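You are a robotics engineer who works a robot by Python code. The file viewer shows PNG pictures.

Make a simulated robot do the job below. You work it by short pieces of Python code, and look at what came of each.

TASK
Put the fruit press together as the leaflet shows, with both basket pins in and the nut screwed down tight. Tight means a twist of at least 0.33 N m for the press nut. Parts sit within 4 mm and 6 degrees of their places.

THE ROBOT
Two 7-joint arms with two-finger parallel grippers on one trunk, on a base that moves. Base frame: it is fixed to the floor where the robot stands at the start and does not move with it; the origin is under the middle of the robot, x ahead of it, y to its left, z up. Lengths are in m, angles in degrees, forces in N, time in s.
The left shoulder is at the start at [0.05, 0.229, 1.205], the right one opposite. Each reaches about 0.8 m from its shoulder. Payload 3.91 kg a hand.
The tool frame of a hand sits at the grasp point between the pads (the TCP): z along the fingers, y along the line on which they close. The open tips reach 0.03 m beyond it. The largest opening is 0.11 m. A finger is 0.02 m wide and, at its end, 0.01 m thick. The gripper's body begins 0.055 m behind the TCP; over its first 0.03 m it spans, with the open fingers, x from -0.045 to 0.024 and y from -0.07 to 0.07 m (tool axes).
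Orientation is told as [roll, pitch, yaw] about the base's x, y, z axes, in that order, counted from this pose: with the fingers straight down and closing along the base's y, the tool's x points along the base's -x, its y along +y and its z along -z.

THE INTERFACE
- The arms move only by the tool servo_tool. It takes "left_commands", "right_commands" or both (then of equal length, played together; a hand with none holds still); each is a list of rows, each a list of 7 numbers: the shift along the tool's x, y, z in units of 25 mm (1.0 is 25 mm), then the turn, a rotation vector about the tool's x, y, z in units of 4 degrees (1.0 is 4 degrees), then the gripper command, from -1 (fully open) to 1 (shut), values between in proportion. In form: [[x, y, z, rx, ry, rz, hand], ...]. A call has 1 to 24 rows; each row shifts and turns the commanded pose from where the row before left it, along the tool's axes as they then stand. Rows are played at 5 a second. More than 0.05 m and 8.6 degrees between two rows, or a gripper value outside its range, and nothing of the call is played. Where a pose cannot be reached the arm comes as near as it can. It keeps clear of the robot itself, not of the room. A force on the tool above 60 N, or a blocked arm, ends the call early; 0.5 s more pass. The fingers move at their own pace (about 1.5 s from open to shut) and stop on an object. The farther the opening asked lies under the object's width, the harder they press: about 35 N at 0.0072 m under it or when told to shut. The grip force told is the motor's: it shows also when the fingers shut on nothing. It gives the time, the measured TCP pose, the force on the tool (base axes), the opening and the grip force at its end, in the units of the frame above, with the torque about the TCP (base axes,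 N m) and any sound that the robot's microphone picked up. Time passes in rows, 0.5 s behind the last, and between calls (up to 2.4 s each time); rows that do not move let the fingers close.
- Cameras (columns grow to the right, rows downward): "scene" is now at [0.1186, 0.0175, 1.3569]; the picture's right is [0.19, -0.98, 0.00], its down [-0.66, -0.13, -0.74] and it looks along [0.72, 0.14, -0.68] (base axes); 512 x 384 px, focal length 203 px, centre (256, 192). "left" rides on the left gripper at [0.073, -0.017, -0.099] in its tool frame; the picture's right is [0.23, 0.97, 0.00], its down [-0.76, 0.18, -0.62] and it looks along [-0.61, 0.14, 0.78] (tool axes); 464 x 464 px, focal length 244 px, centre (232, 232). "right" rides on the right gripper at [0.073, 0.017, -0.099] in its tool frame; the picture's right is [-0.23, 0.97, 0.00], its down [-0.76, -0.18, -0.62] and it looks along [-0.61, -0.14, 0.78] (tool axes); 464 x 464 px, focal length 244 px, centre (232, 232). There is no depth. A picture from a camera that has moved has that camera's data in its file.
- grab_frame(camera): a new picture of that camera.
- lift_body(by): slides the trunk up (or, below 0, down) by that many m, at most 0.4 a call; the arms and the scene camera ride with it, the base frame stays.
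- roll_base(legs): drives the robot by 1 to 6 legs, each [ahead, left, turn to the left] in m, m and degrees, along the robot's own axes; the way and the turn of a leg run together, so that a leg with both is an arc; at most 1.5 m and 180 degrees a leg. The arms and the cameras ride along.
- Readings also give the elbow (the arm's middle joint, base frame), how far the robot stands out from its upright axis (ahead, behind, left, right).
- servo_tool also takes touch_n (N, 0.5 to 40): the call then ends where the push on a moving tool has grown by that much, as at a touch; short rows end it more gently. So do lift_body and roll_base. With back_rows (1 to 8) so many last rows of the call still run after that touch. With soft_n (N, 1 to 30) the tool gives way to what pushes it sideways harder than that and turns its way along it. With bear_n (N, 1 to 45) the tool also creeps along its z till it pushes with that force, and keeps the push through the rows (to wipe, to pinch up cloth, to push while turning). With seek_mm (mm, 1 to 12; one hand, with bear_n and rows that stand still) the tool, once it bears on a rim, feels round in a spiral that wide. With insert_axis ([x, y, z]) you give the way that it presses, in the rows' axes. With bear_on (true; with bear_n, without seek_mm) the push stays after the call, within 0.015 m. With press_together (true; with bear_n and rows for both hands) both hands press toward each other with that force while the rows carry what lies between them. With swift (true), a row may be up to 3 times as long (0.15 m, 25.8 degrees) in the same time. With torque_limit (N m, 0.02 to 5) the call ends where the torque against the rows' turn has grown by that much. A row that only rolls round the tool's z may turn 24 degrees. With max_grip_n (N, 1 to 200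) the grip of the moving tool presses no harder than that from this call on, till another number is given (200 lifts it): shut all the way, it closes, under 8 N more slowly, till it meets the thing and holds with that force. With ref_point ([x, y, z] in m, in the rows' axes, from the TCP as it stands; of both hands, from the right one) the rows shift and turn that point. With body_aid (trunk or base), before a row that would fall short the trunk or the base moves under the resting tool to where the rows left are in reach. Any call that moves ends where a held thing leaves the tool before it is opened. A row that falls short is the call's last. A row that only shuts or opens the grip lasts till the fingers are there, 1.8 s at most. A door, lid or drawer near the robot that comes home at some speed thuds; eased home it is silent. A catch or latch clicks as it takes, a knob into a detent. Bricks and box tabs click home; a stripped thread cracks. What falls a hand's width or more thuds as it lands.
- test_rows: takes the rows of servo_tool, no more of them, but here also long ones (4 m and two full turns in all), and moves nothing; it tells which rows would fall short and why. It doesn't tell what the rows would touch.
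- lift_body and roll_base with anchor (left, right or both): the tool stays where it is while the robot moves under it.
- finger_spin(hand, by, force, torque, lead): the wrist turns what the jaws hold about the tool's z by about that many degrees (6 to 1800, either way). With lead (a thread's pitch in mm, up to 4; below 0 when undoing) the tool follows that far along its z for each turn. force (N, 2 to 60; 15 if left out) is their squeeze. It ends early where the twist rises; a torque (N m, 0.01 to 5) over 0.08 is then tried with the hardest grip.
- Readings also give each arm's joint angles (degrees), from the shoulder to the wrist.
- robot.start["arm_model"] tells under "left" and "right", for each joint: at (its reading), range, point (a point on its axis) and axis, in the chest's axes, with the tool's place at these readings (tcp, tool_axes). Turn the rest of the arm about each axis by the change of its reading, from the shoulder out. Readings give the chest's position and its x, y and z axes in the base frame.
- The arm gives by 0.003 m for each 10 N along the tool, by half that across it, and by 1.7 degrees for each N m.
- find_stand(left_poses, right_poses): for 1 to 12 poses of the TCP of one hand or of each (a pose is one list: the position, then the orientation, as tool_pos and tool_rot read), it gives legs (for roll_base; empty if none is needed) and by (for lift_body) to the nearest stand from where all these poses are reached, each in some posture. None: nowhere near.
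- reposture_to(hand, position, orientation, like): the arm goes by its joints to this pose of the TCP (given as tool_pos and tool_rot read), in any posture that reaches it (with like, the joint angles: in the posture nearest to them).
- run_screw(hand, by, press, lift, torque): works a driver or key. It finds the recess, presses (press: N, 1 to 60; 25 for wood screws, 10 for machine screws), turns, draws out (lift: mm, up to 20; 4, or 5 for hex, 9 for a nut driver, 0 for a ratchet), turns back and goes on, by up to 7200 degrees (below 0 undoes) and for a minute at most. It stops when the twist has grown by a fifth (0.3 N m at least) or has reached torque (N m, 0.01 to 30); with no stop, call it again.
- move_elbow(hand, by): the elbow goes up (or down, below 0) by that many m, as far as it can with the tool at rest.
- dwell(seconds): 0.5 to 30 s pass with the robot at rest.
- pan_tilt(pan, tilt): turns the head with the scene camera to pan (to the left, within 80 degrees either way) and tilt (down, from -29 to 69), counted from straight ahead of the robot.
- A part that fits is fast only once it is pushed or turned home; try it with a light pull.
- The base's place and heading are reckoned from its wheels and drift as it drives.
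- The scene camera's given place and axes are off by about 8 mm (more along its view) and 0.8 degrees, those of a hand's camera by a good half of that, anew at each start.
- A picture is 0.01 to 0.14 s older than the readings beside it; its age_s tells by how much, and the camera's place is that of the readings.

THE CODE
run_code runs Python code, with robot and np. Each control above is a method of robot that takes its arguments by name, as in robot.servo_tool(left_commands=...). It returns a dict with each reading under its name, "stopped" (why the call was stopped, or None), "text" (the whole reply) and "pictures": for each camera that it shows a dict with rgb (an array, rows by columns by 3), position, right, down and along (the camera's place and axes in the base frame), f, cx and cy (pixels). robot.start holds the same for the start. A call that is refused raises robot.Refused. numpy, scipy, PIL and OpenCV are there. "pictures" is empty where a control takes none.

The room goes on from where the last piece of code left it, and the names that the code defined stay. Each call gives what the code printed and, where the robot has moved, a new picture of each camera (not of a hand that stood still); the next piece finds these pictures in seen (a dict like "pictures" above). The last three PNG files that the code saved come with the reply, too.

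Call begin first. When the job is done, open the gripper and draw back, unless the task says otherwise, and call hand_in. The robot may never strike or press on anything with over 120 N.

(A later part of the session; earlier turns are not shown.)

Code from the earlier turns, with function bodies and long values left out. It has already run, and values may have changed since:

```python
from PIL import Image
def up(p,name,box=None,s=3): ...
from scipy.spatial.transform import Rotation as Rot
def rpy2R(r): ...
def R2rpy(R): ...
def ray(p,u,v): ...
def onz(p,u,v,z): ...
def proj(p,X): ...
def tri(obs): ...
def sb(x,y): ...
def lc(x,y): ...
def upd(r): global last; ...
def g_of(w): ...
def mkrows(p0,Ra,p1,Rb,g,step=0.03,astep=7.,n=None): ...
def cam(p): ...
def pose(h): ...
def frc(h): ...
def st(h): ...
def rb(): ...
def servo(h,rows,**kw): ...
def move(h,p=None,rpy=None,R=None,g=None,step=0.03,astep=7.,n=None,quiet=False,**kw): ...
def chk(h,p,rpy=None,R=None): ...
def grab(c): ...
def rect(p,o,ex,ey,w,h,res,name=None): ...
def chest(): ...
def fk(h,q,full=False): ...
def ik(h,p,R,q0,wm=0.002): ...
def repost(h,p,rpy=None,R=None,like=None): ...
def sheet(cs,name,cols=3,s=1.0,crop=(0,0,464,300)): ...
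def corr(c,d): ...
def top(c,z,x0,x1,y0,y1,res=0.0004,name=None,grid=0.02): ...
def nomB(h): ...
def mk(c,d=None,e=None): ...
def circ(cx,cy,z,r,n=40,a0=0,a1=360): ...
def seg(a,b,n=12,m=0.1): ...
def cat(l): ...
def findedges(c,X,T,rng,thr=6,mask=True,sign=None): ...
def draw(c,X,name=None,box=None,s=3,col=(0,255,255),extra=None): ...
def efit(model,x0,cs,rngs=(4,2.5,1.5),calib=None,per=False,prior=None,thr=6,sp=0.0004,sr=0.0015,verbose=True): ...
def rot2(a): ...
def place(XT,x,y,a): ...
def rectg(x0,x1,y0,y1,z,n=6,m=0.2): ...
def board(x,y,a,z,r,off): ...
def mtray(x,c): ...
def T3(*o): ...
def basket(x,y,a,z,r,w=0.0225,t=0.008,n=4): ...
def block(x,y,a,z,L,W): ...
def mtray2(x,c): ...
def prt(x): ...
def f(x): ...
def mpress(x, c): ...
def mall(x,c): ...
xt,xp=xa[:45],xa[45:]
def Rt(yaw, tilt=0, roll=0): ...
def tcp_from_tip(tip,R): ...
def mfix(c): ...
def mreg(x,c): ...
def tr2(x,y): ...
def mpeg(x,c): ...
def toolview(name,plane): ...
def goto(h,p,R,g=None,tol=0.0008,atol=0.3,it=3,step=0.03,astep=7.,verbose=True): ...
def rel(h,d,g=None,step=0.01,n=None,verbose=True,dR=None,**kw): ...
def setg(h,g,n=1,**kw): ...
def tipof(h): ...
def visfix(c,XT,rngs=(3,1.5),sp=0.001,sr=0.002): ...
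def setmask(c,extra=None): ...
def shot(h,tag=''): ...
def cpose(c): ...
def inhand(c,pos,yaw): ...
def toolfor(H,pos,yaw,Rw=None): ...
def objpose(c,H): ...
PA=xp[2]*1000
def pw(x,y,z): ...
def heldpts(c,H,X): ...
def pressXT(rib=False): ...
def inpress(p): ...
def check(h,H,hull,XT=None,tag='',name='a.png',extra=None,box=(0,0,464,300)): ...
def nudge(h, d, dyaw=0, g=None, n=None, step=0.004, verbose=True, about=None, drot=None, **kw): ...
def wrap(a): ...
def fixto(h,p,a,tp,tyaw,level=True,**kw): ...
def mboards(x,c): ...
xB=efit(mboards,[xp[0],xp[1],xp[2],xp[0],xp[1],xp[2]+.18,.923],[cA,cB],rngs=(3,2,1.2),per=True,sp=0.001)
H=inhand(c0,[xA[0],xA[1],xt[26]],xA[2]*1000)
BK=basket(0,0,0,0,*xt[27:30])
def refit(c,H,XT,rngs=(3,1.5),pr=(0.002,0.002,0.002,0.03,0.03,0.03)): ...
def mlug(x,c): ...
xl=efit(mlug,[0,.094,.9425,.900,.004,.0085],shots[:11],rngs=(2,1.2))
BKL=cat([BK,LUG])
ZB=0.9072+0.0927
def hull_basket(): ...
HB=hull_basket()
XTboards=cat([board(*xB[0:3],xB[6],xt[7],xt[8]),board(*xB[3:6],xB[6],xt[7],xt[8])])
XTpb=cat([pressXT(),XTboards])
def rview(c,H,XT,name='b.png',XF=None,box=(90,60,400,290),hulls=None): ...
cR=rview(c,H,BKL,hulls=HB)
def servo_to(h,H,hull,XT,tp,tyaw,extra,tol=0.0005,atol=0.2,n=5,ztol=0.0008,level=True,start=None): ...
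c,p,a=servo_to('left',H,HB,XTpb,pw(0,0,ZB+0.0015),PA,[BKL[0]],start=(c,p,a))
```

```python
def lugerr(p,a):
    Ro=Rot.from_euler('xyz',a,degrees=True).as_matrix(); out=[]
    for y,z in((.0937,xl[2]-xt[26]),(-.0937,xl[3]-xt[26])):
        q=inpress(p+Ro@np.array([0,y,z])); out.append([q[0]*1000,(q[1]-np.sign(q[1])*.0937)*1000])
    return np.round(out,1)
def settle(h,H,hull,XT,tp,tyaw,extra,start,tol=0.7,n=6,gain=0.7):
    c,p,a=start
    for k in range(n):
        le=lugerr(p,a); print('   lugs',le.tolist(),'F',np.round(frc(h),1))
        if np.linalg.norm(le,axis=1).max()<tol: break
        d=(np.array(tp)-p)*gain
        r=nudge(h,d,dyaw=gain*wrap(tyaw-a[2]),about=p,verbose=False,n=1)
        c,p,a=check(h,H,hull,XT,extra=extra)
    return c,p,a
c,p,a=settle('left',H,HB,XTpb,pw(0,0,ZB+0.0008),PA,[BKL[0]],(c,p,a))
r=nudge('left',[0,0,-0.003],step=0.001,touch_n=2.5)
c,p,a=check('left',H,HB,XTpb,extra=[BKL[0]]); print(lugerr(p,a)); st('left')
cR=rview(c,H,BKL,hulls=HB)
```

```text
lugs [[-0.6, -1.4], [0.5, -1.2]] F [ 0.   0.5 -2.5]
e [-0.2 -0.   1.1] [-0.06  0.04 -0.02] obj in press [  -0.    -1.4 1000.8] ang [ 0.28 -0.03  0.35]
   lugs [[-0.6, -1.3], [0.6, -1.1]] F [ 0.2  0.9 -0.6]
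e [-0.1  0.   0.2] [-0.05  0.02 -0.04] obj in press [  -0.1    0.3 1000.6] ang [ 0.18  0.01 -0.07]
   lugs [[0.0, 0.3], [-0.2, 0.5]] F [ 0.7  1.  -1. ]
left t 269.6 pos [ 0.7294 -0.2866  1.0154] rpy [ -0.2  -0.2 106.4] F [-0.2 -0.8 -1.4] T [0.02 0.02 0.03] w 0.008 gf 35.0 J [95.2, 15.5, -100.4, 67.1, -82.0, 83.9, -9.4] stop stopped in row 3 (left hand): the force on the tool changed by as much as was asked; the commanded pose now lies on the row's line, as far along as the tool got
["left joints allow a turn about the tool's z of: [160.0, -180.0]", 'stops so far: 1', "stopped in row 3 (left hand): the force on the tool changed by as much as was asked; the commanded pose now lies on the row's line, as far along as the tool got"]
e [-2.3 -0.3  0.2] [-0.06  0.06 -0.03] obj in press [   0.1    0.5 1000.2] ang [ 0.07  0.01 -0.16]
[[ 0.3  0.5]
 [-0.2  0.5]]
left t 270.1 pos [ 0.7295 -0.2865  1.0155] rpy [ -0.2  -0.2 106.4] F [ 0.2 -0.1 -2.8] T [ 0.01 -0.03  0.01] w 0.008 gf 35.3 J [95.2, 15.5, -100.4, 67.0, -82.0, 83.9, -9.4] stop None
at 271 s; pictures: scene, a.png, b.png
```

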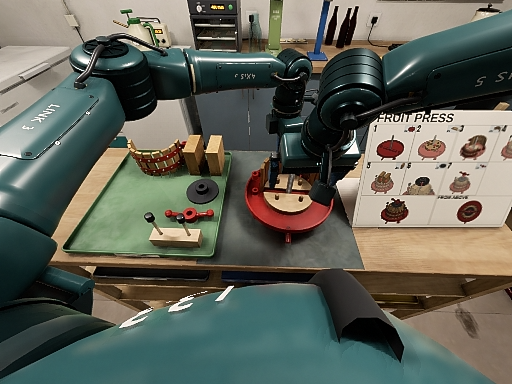

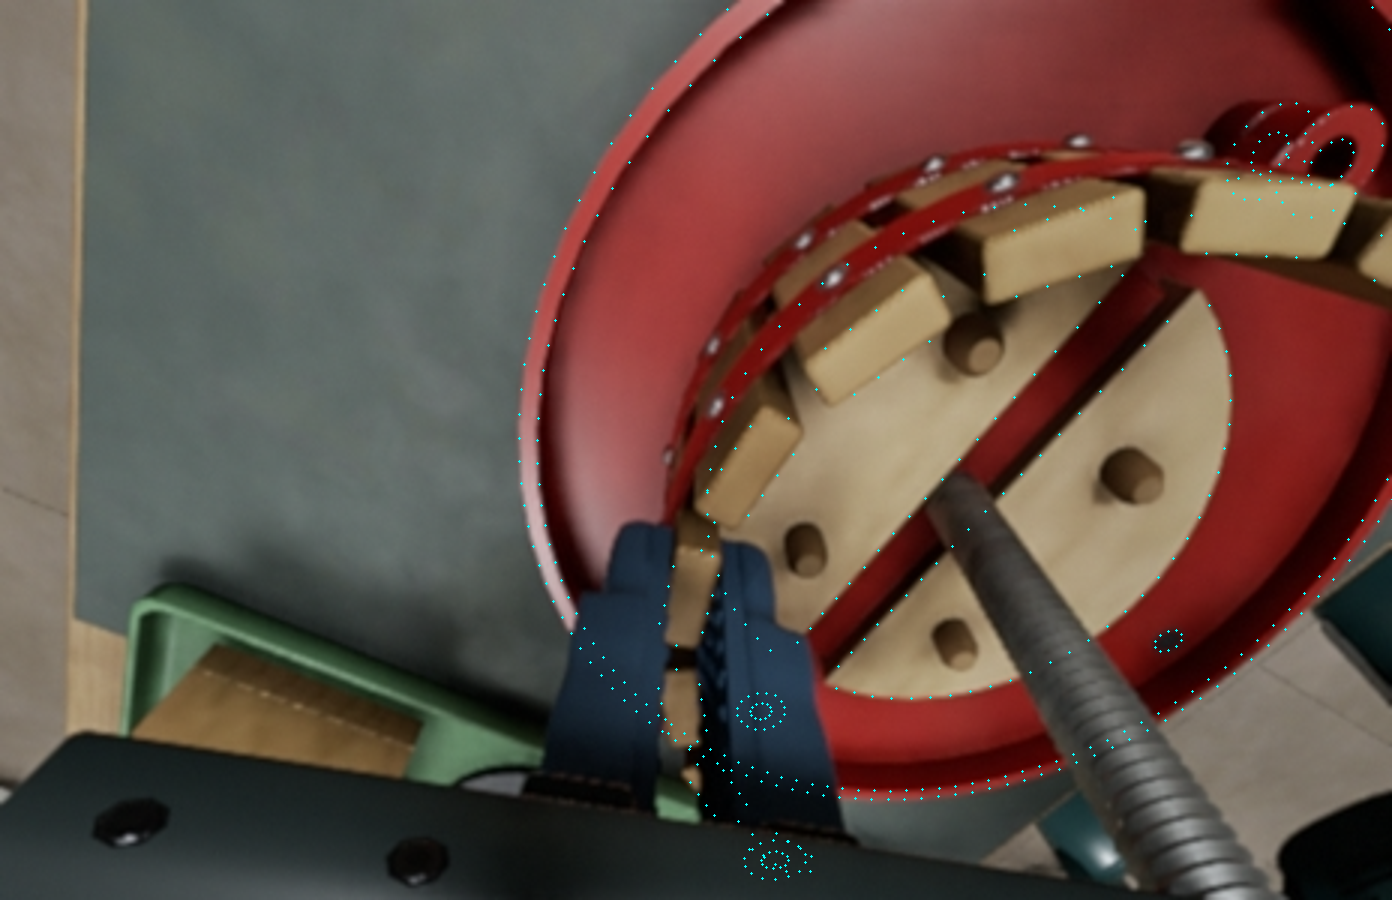

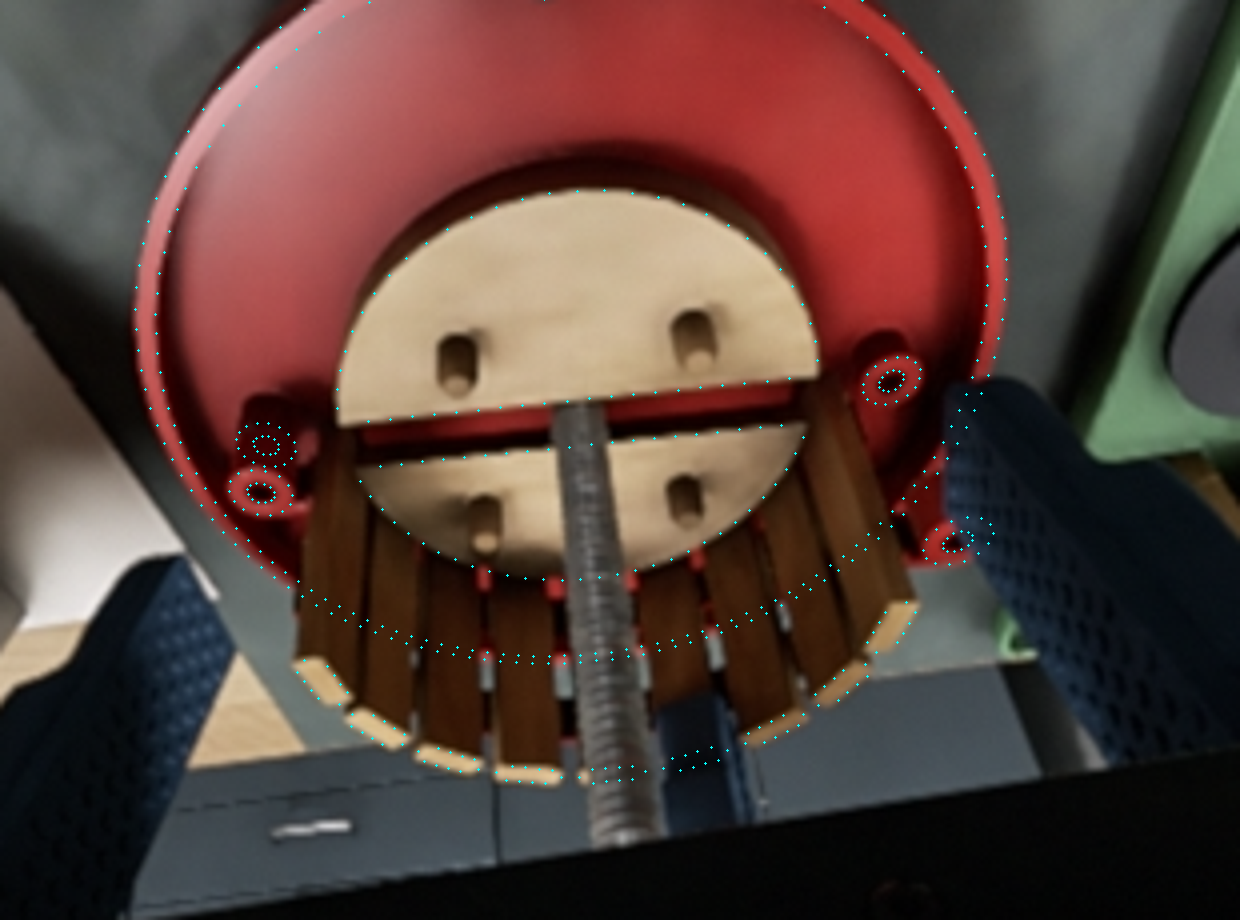

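```python
r=setg('left',g_of(0.02),n=3)
r=nudge('left',[0,0,0.03],step=0.008,verbose=False)
cR=shot('right')
r=nudge('left',[0.0,0,0.08],step=0.02,verbose=False)
r=goto('right',[.47,-.52,1.12],Rt(0,5),it=0)
r=goto('left',[.66,-.30,1.14],Rt(90,0),it=0,g=-1); cA=shot('left','A')
r=goto('left',[.70,-.24,1.14],Rt(20,0),it=0); cB=shot('left','A')
def bkl(x,y,a,z): return place((BKL[0]+[0,0,z],BKL[1]),x,y,a*1000)
def mA(x,c): return cat([bkl(*x[:4]),XTpb])
xA=efit(mA,[xp[0],xp[1],xp[2],ZB],[cA,cB,cR],rngs=(3,2,1.2),per=True,sp=0.001)
print(inpress([xA[0],xA[1],xA[3]])*1000,xA[2]*1000-PA,lugerr(np.array([xA[0],xA[1],xA[3]]),[0,0,xA[2]*1000]))
Image.fromarray(np.vstack([draw(c_,mA(xA,None)[0],s=2.6,box=(0,0,464,260)) for c_ in(cA,cB)])).save('a.png')
```

```text
left t 271.5 pos [ 0.7295 -0.2867  1.0156] rpy [ -0.2  -0.2 106.4] F [-0.2 -0.2 -0.2] T [-0.    0.02  0.01] w 0.02 gf 0.0 J [95.2, 15.4, -100.4, 67.0, -82.0, 83.9, -9.4] stop None
right t 276.6 pos [ 0.4676 -0.5192  1.121 ] rpy [ 0.2 -5.2  0.1] F [ 0.1 -0.4 -0.6] T [-0.03  0.01  0.  ] w 0.1099 gf 0.0 J [134.6, 55.5, -118.7, 126.2, -68.9, 80.6, -129.9] stop None
  err mm [-2.4  0.8  1. ] []
left t 277.6 pos [ 0.6584 -0.3002  1.1382] rpy [-0.1 -0.2 89.6] F [0.2 0.5 0. ] T [-0.04 -0.02  0.  ] w 0.0878 gf 1.1 J [106.9, 17.2, -92.0, 79.4, -74.8, 96.1, -14.2] stop None
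  err mm [-1.6 -0.2 -1.8] []
left t 280.6 pos [ 0.7013 -0.2383  1.1407] rpy [-0.3  0.  20.1] F [ 0.5 -0.1  0.1] T [-0.02 -0.06  0.04] w 0.1096 gf 0.0 J [104.4, 25.1, -89.0, 77.6, -78.6, 99.6, -92.8] stop None
  err mm [1.3 1.7 0.7] []
rng 3 n 1200 med 0.172 inl 0.93
rng 2 n 1173 med 0.17 inl 0.95
rng 1.2 n 1125 med 0.162 inl 1.0
[  0.3878   0.688  999.8493] -0.1542655377848008 [[0.6 0.7]
 [0.1 0.7]]
at 281 s; pictures: scene, right, left, a.png
```

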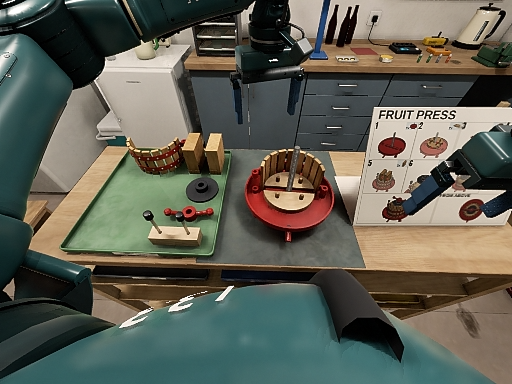

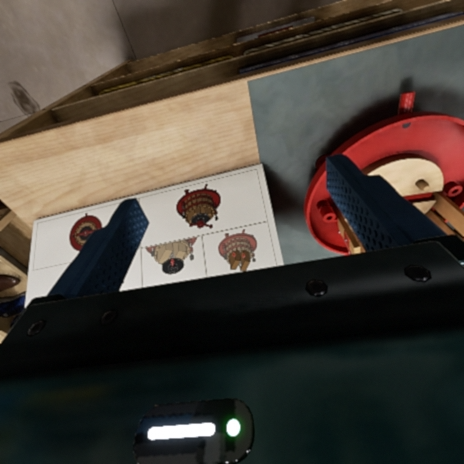

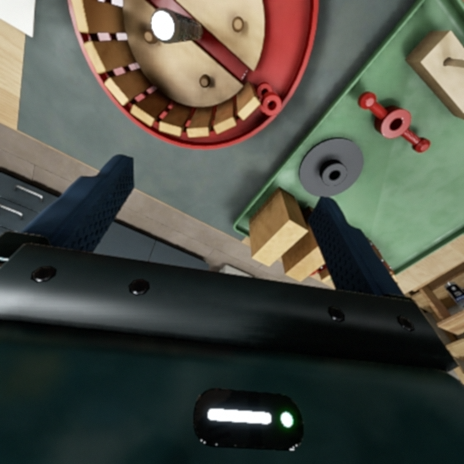

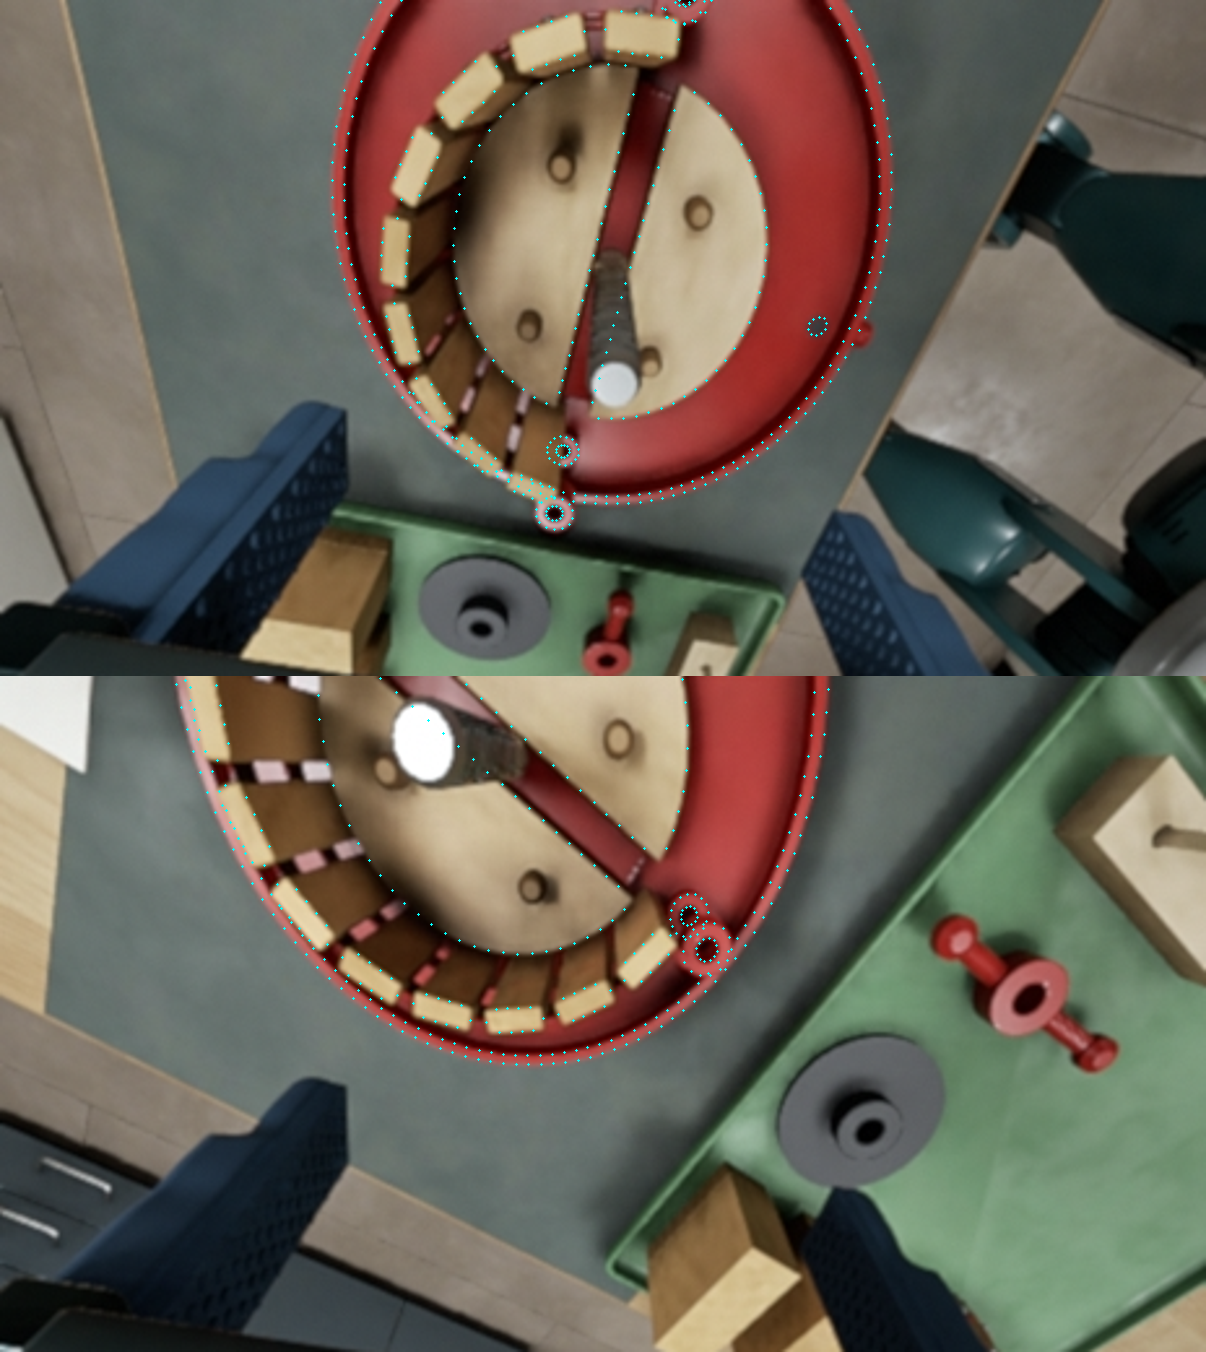

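```python
XTA2=bkl(*xA)
angB=xt[25]*1000; stB=np.array([xt[23],xt[24],0])+rot2(angB)@np.array([xt[27],0,0])+[0,0,xt[26]]
Ra=Rt(angB-90)
r=goto('left',[.72,-.05,1.13],Ra,it=0,g=g_of(0.024))
r=goto('left',stB+[0,0,0.11],Ra,it=0)
r=goto('left',stB+[0,0,0.042],Ra,it=1)
XTB=bkl(*xt[23:26],xt[26]); XTblk=cat([block(*xt[30:33],*xt[36:39]),block(*xt[33:36],*xt[36:39])])
c=shot('left','B'); visfix(c,XTB,rngs=(5,3,1.5)); p,R=cpose(c); dd=p+0.03*R[:,2]-stB; print('tip-stave',dd*1000,R2rpy(R),angB-90,c['e'][:3]*1000)
draw(c,XTB[0],'a.png',s=3);
```

```text
left t 283.8 pos [ 0.7184 -0.0515  1.1312] rpy [-0.1 -0.1 92.6] F [0.1 0.8 0.1] T [-0.01  0.02 -0.02] w 0.0241 gf 0.1 J [107.8, 52.3, -94.1, 88.2, -79.3, 100.3, -37.4] stop None
  err mm [-1.6 -1.5  1.2] []
left t 285.7 pos [0.759  0.1178 1.0675] rpy [-0.1  0.1 92.4] F [-0.4 -0.2 -0.2] T [-0.01  0.01 -0.01] w 0.0241 gf 0.0 J [103.4, 65.0, -98.9, 73.7, -85.4, 94.8, -65.6] stop None
  err mm [-0.1  2.8 -1.9] []
left t 287.7 pos [0.7602 0.1161 1.0013] rpy [ 0.1 -0.1 92.5] F [ 0.4 -0.4 -0.1] T [-0.01  0.01  0.  ] w 0.0241 gf 0.2 J [95.6, 65.4, -100.1, 75.0, -86.5, 85.9, -64.8] stop None
  err mm [ 1.1  1.  -0.1] []
tip-stave [-0.3983  0.6584 10.9523] [ 0.0258 -0.1214 92.4902] 92.58501446098376 [-1.4934 -0.1532 -0.9085]
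at 288 s; pictures: scene, left, a.png
```

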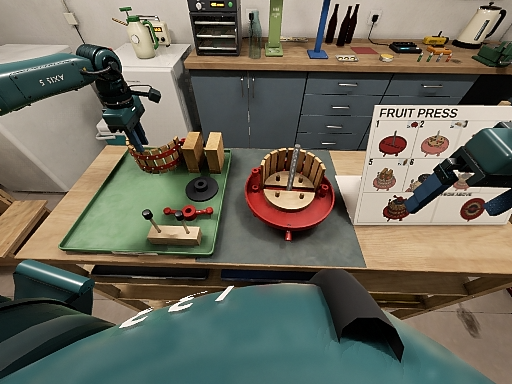

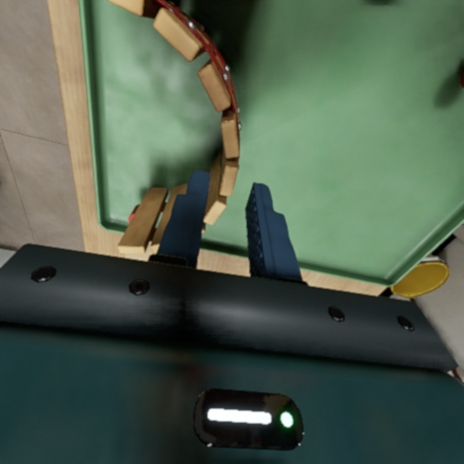

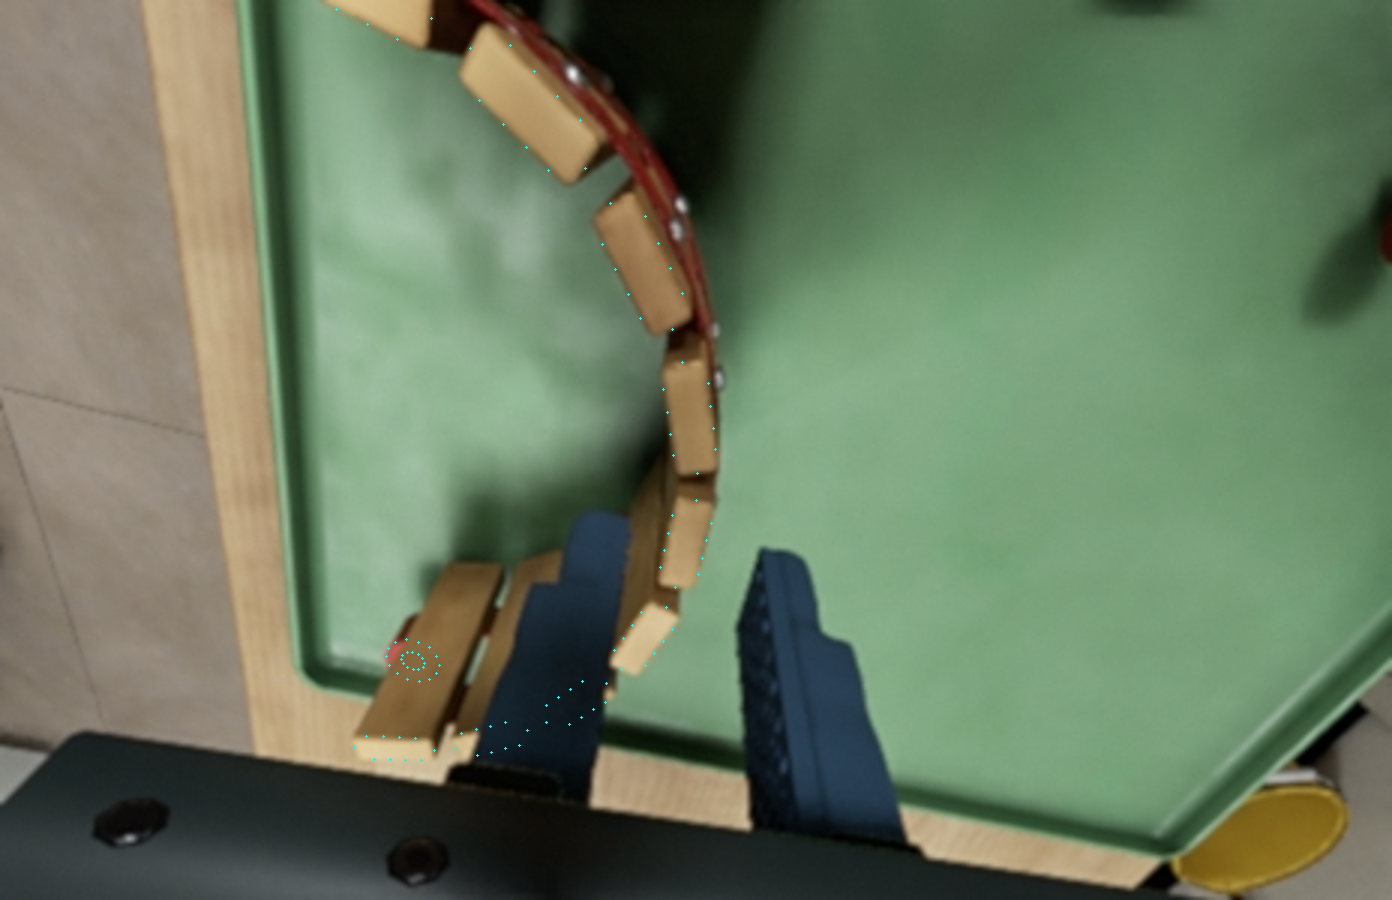

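```python
r=nudge('left',[0,-0.0006,-0.026],step=0.005,touch_n=3)
r=setg('left',1.0,max_grip_n=35)
c0=shot('left','Bg'); st('left'); visfix(c0,XTB,rngs=(6,3,1.5),sp=0.002,sr=0.003); print(c0['e'][:3]*1000,np.degrees(c0['e'][3:]))
H=inhand(c0,[xt[23],xt[24],xt[26]],xt[25]*1000); print(H)
r=nudge('left',[0,0,0.025],step=0.005)
c=shot('left','Bg'); st('left')
H1=refit(c,H,BK)
draw(c,heldpts(c,H,BKL[0]),'a.png',s=3);
```

```text
left t 289.8 pos [0.7601 0.1139 0.9754] rpy [ 0.  -0.1 92.5] F [-0.6  0.   0.4] T [ 0.01 -0.01  0.  ] w 0.0241 gf 0.0 J [92.7, 65.0, -100.5, 74.7, -86.8, 82.5, -64.7] stop None
["left joints allow a turn about the tool's z of: [100.0, -230.0]", 'stops so far: 1']
left t 290.6 pos [0.7601 0.1138 0.9754] rpy [ 0.  -0.1 92.5] F [ 0.6  0.1 -0.3] T [0.   0.   0.01] w 0.0083 gf 34.8 J [92.7, 65.0, -100.5, 74.7, -86.8, 82.5, -64.7] stop None
left t 291.1 pos [0.7601 0.1138 0.9754] rpy [ 0.  -0.1 92.5] F [ 0.3 -0.3 -0.9] T [ 0.01 -0.04  0.01] w 0.0083 gf 34.8 J [92.7, 65.0, -100.5, 74.7, -86.8, 82.5, -64.7] stop None
[-0.9883  0.5661 -0.2632] [ 0.0057  0.02   -0.047 ]
(array([-0.0009, -0.0762,  0.0157]), array([[ 0.0023,  1.    , -0.0019],
       [ 1.    , -0.0023,  0.0003],
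       [ 0.0003, -0.0019, -1.    ]]))
left t 292.4 pos [0.7598 0.1137 0.9995] rpy [ 0.1 -0.1 92.5] F [ 0.5 -1.4 -2. ] T [-0.02  0.07 -0.01] w 0.0083 gf 35.2 J [94.9, 65.2, -99.3, 74.9, -86.7, 86.0, -64.6] stop None
["left joints allow a turn about the tool's z of: [100.0, -230.0]", 'stops so far: 1']
left t 292.9 pos [0.7597 0.1139 0.9992] rpy [ 0.2 -0.1 92.5] F [ 0.4 -0.1 -2.3] T [-0.02  0.06  0.02] w 0.0083 gf 34.9 J [94.9, 65.2, -99.4, 74.9, -86.7, 86.0, -64.6] stop None
rng 3 n 32 med 0.21 inl 0.88
rng 1.5 n 31 med 0.212 inl 0.94
in-hand shift [ 0.16 -0.18 -0.6 ] [ 0.06 -0.41  0.23]
at 293 s; pictures: scene, left, a.png
```

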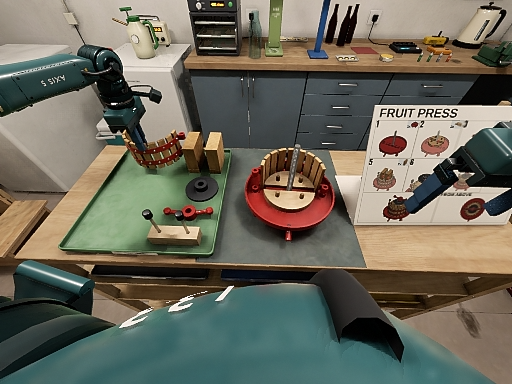

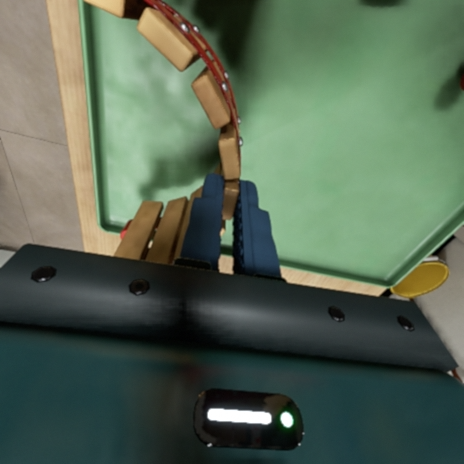

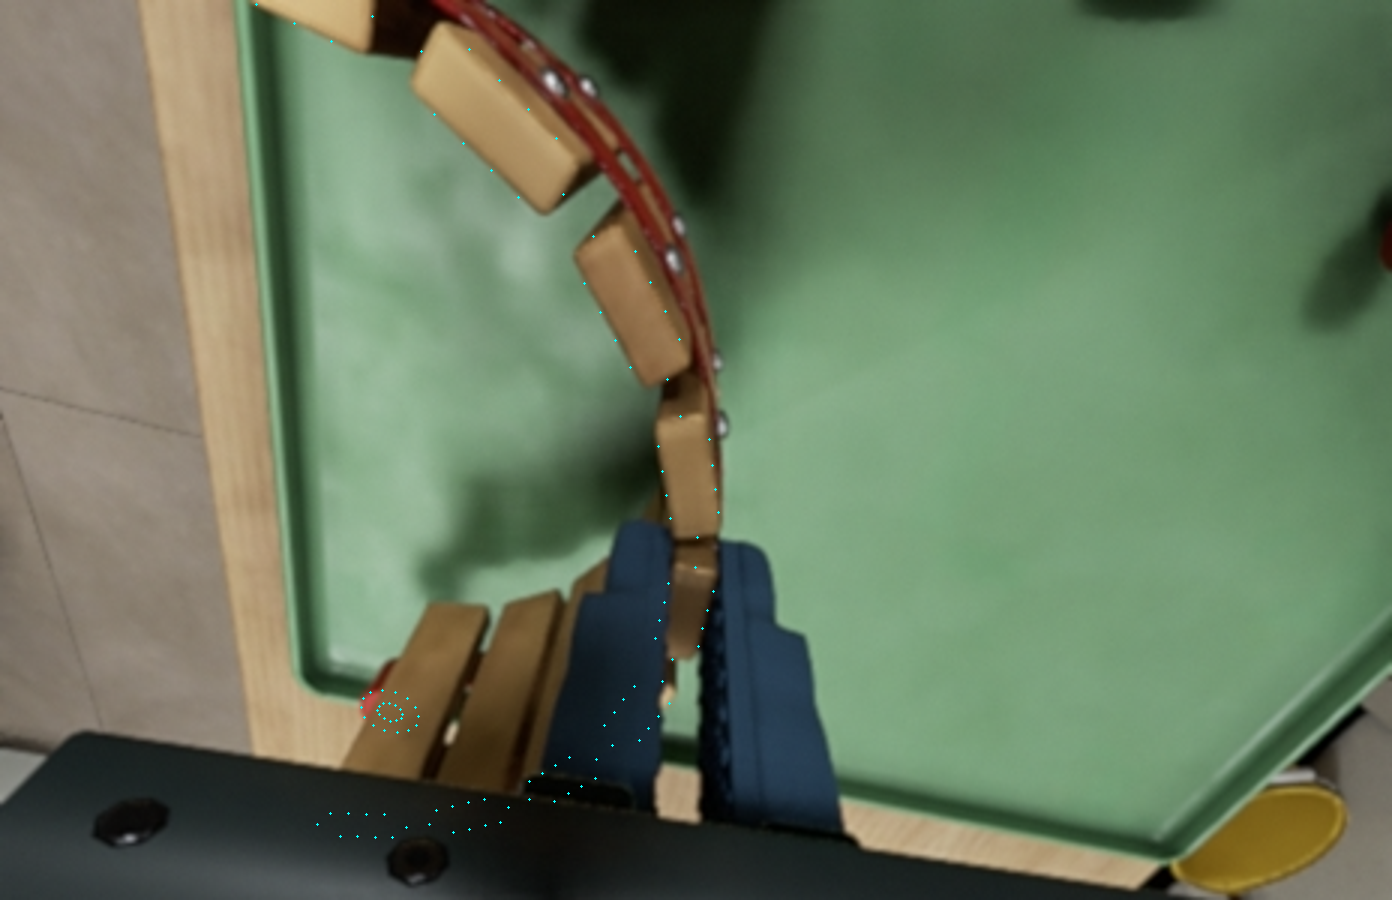

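```python
r=goto('left',*toolfor(H,[.825,.118,1.105],182.6),it=0,step=0.015)
r=goto('left',*toolfor(H,[.72,-.02,1.11],180),it=0,step=0.02)
r=goto('left',*toolfor(H,pw(-0.04,0.17,1.11),PA+180),it=0,step=0.02)
r=goto('left',*toolfor(H,pw(-0.04,0.0,1.11),PA+180),it=0,step=0.015)
r=goto('right',[.50,-.51,1.10],Rt(38,12),it=0)
r=goto('left',*toolfor(H,pw(-0.029,0.0,ZB+0.055),PA+180),it=1,step=0.01)
XTpa=cat([XTpb,XTA2])
c,p,a=check('left',H,HB,XTpa,extra=[BKL[0]])
cR=rview(c,H,BKL,hulls=HB,XF=XTpa,box=(60,40,400,290))
```

```text
left t 295.1 pos [0.7501 0.114  1.121 ] rpy [ 0.1 -0.1 92.5] F [-0.6  0.4 -2.3] T [ 0.    0.09 -0.02] w 0.0083 gf 34.5 J [108.9, 64.3, -96.7, 73.7, -85.1, 102.4, -64.7] stop None
  err mm [1.2 0.2 0.3] []
left t 297.3 pos [ 0.6434 -0.0188  1.1231] rpy [-0.  -0.1 89.9] F [ 0.2  0.  -2. ] T [-0.    0.04  0.04] w 0.0083 gf 34.7 J [110.3, 65.8, -94.4, 108.3, -77.6, 100.9, -33.2] stop None
  err mm [-0.4  2.  -2.6] []
left t 299.4 pos [ 0.5478 -0.1351  1.126 ] rpy [ 0.1  0.  86.5] F [-1.4 -0.3 -2.4] T [-0.02  0.06  0.02] w 0.0083 gf 34.8 J [111.5, 51.9, -91.1, 124.1, -70.0, 95.6, -7.0] stop None
  err mm [-1.3  0.3  0.3] []
left t 302.2 pos [ 0.5387 -0.3047  1.127 ] rpy [-0.2 -0.1 86. ] F [-0.3 -0.8 -2. ] T [-0.01  0.06  0.01] w 0.0083 gf 35.2 J [110.0, 18.8, -91.5, 103.8, -70.6, 90.5, 4.3] stop None
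  err mm [-0.1  0.5  1.3] []
right t 303.8 pos [ 0.5017 -0.5118  1.0975] rpy [ -0.2 -12.   38.3] F [ 0.2 -0.1 -0.3] T [0.   0.01 0.  ] w 0.1099 gf 0.1 J [127.1, 56.5, -117.0, 123.2, -73.0, 71.9, -170.5] stop None
  err mm [ 1.7 -1.8 -2.5] []
left t 306.5 pos [ 0.552  -0.3056  1.0727] rpy [ 0.1  0.  86.6] F [-0.4  0.5 -3.1] T [0.01 0.04 0.01] w 0.0083 gf 34.9 J [104.6, 19.1, -95.7, 104.2, -76.8, 85.9, 4.0] stop None
  err mm [2.2 0.2 2.1] []
e [ 0.   0.3 -0.3] [ 0.06  0.05 -0.09] obj in press [ -26.9    0.8 1056.5] ang [  0.05  -0.13 180.12]
at 308 s; pictures: scene, right, left, a.png, b.png
```

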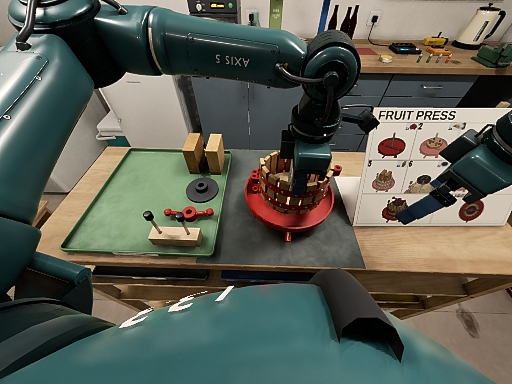

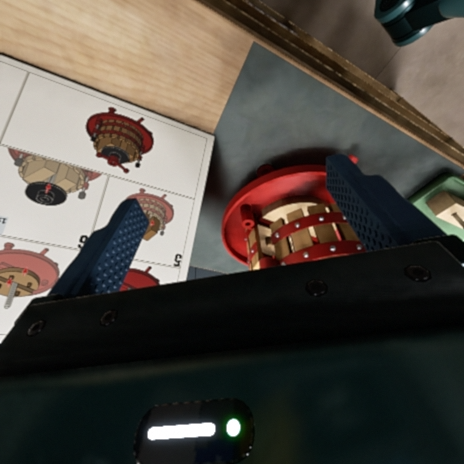

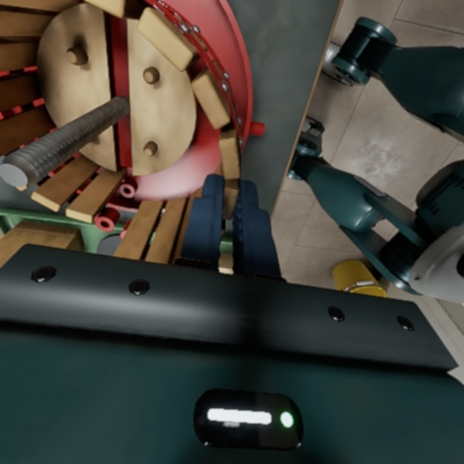

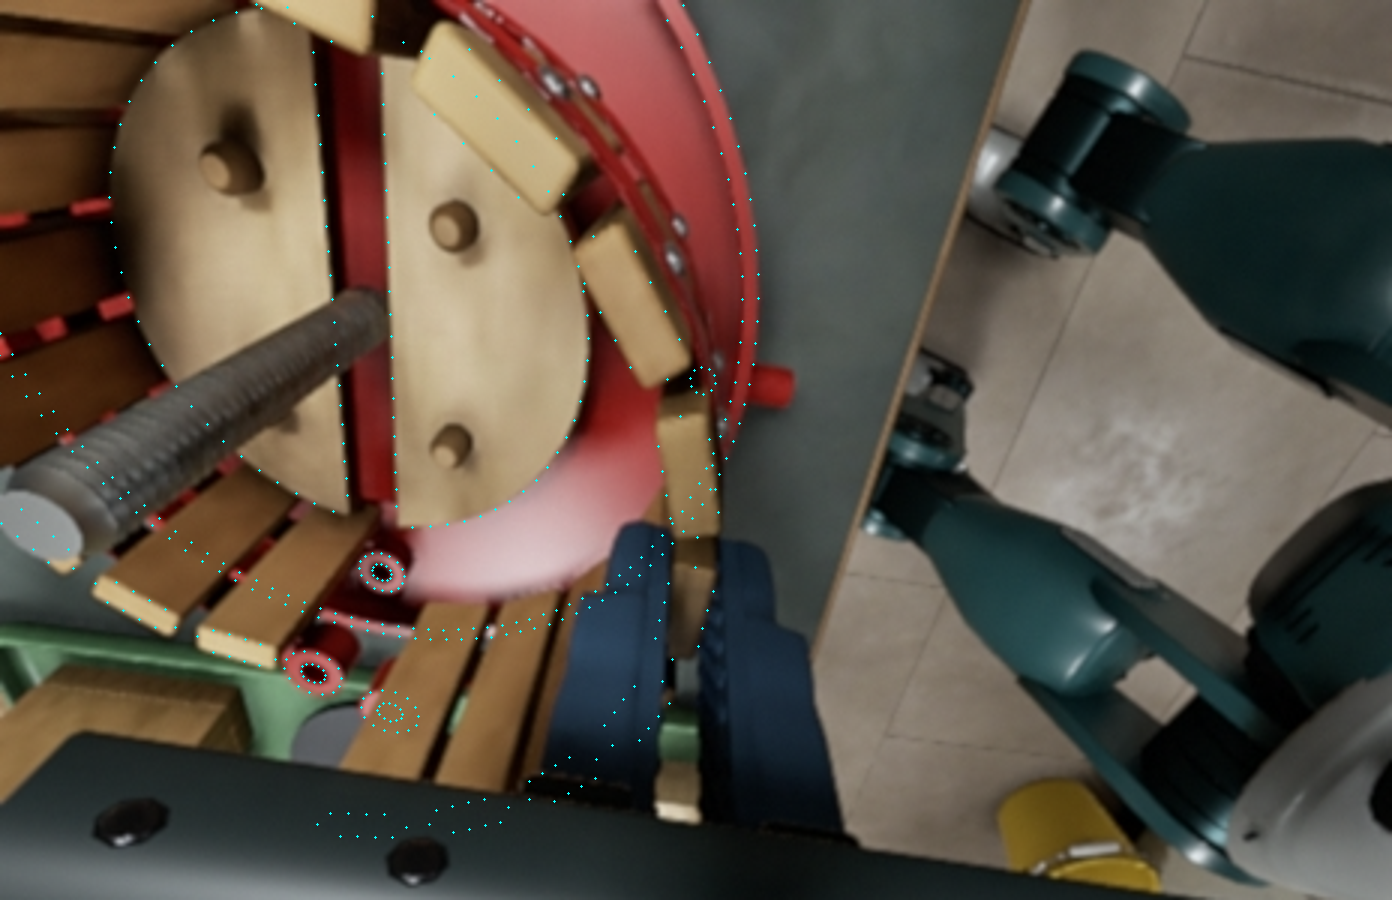

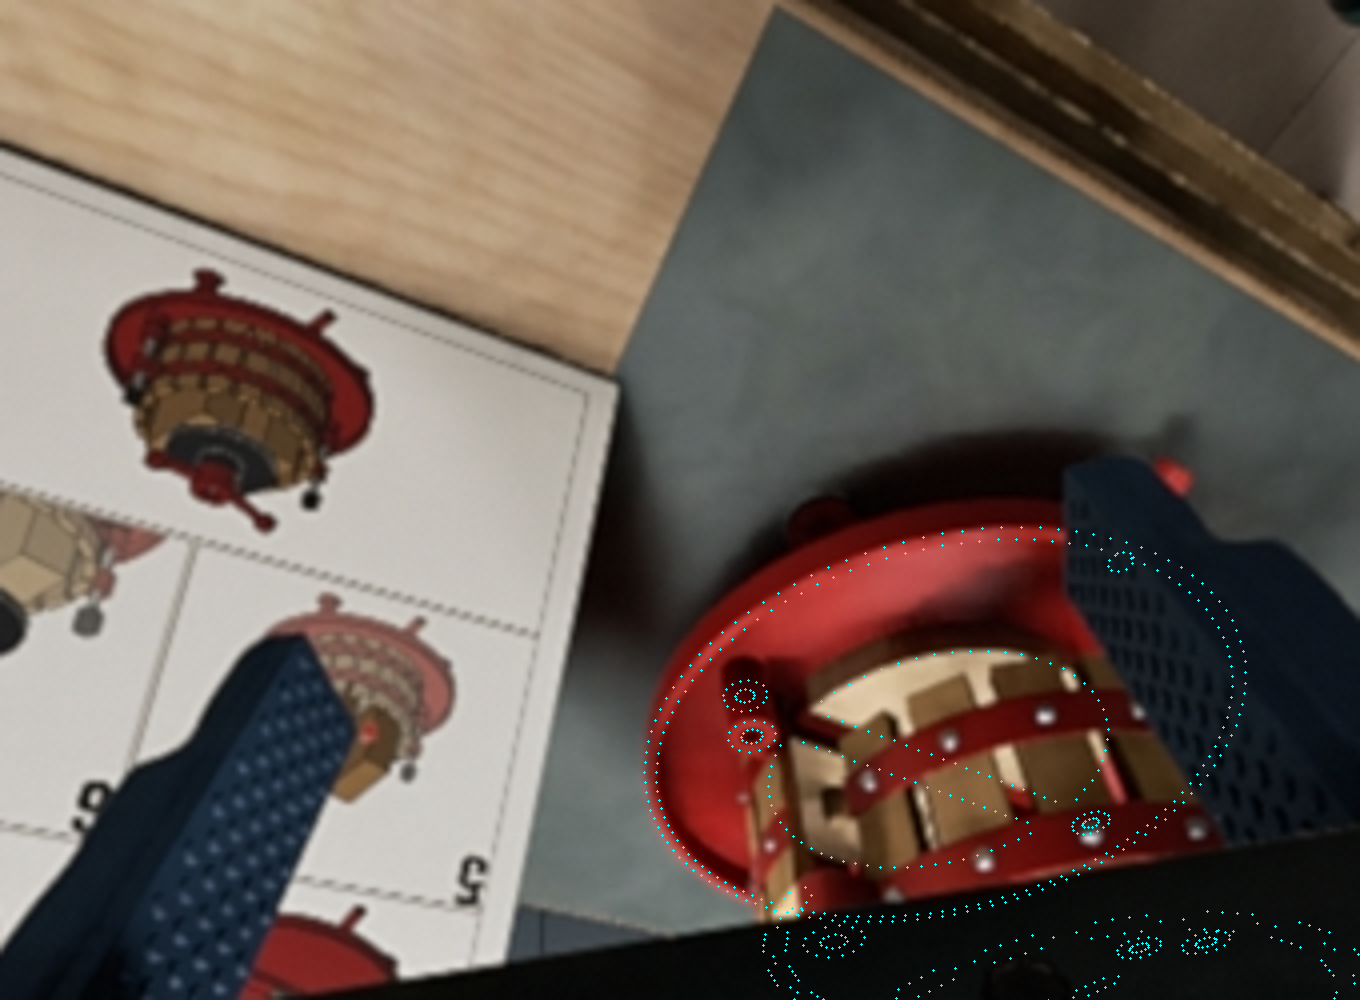

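```python
r=goto('right',[.52,-.48,1.08],Rt(35,27),it=0)
r=fixto('left',p,a,pw(-0.026,0,ZB+0.004),PA+180,level=False,verbose=False,touch_n=3); st('left')
c,p,a=check('left',H,HB,XTpa,extra=[BKL[0]])
if not r['stopped']:
    r=fixto('left',p,a,pw(-0.007,0.0003,ZB+0.003),PA+180,level=False,verbose=False,touch_n=2.5); st('left')
    c,p,a=check('left',H,HB,XTpa,extra=[BKL[0]])
cR=rview(c,H,BKL,hulls=HB,XF=cat([pressXT(),XTA2]),box=(60,40,400,290))
```

```text
right t 308.5 pos [ 0.5224 -0.4789  1.0813] rpy [ -0.4 -27.   34.9] F [-0.5 -0.1  0. ] T [ 0.05 -0.02  0.  ] w 0.1099 gf 0.2 J [122.2, 58.9, -116.7, 129.2, -86.1, 55.8, -159.3] stop None
  err mm [2.4 1.1 1.3] []
left t 311.8 pos [ 0.5537 -0.3061  1.0182] rpy [ 0.  -0.1 86. ] F [ 0.5 -0.  -3.1] T [-0.02  0.05 -0.01] w 0.0083 gf 35.2 J [99.8, 18.7, -100.5, 104.9, -82.8, 80.7, 4.2] stop None
e [0.2 1.  0.2] [ 0.04 -0.   -0.03] obj in press [ -25.     0.5 1002.1] ang [ -0.03  -0.08 179.58]
left t 313.7 pos [ 0.5725 -0.3073  1.0186] rpy [ 0.2 -0.1 86.4] F [ 0.5 -0.5 -3. ] T [0.03 0.06 0.02] w 0.0083 gf 35.2 J [99.4, 18.6, -100.4, 101.3, -82.4, 81.2, 1.2] stop None
e [-1.3  0.5  0.4] [ 0.02  0.01 -0.07] obj in press [  -7.9    0.2 1003.3] ang [ -0.02  -0.19 179.94]
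at 315 s; pictures: scene, right, left, a.png, b.png
```

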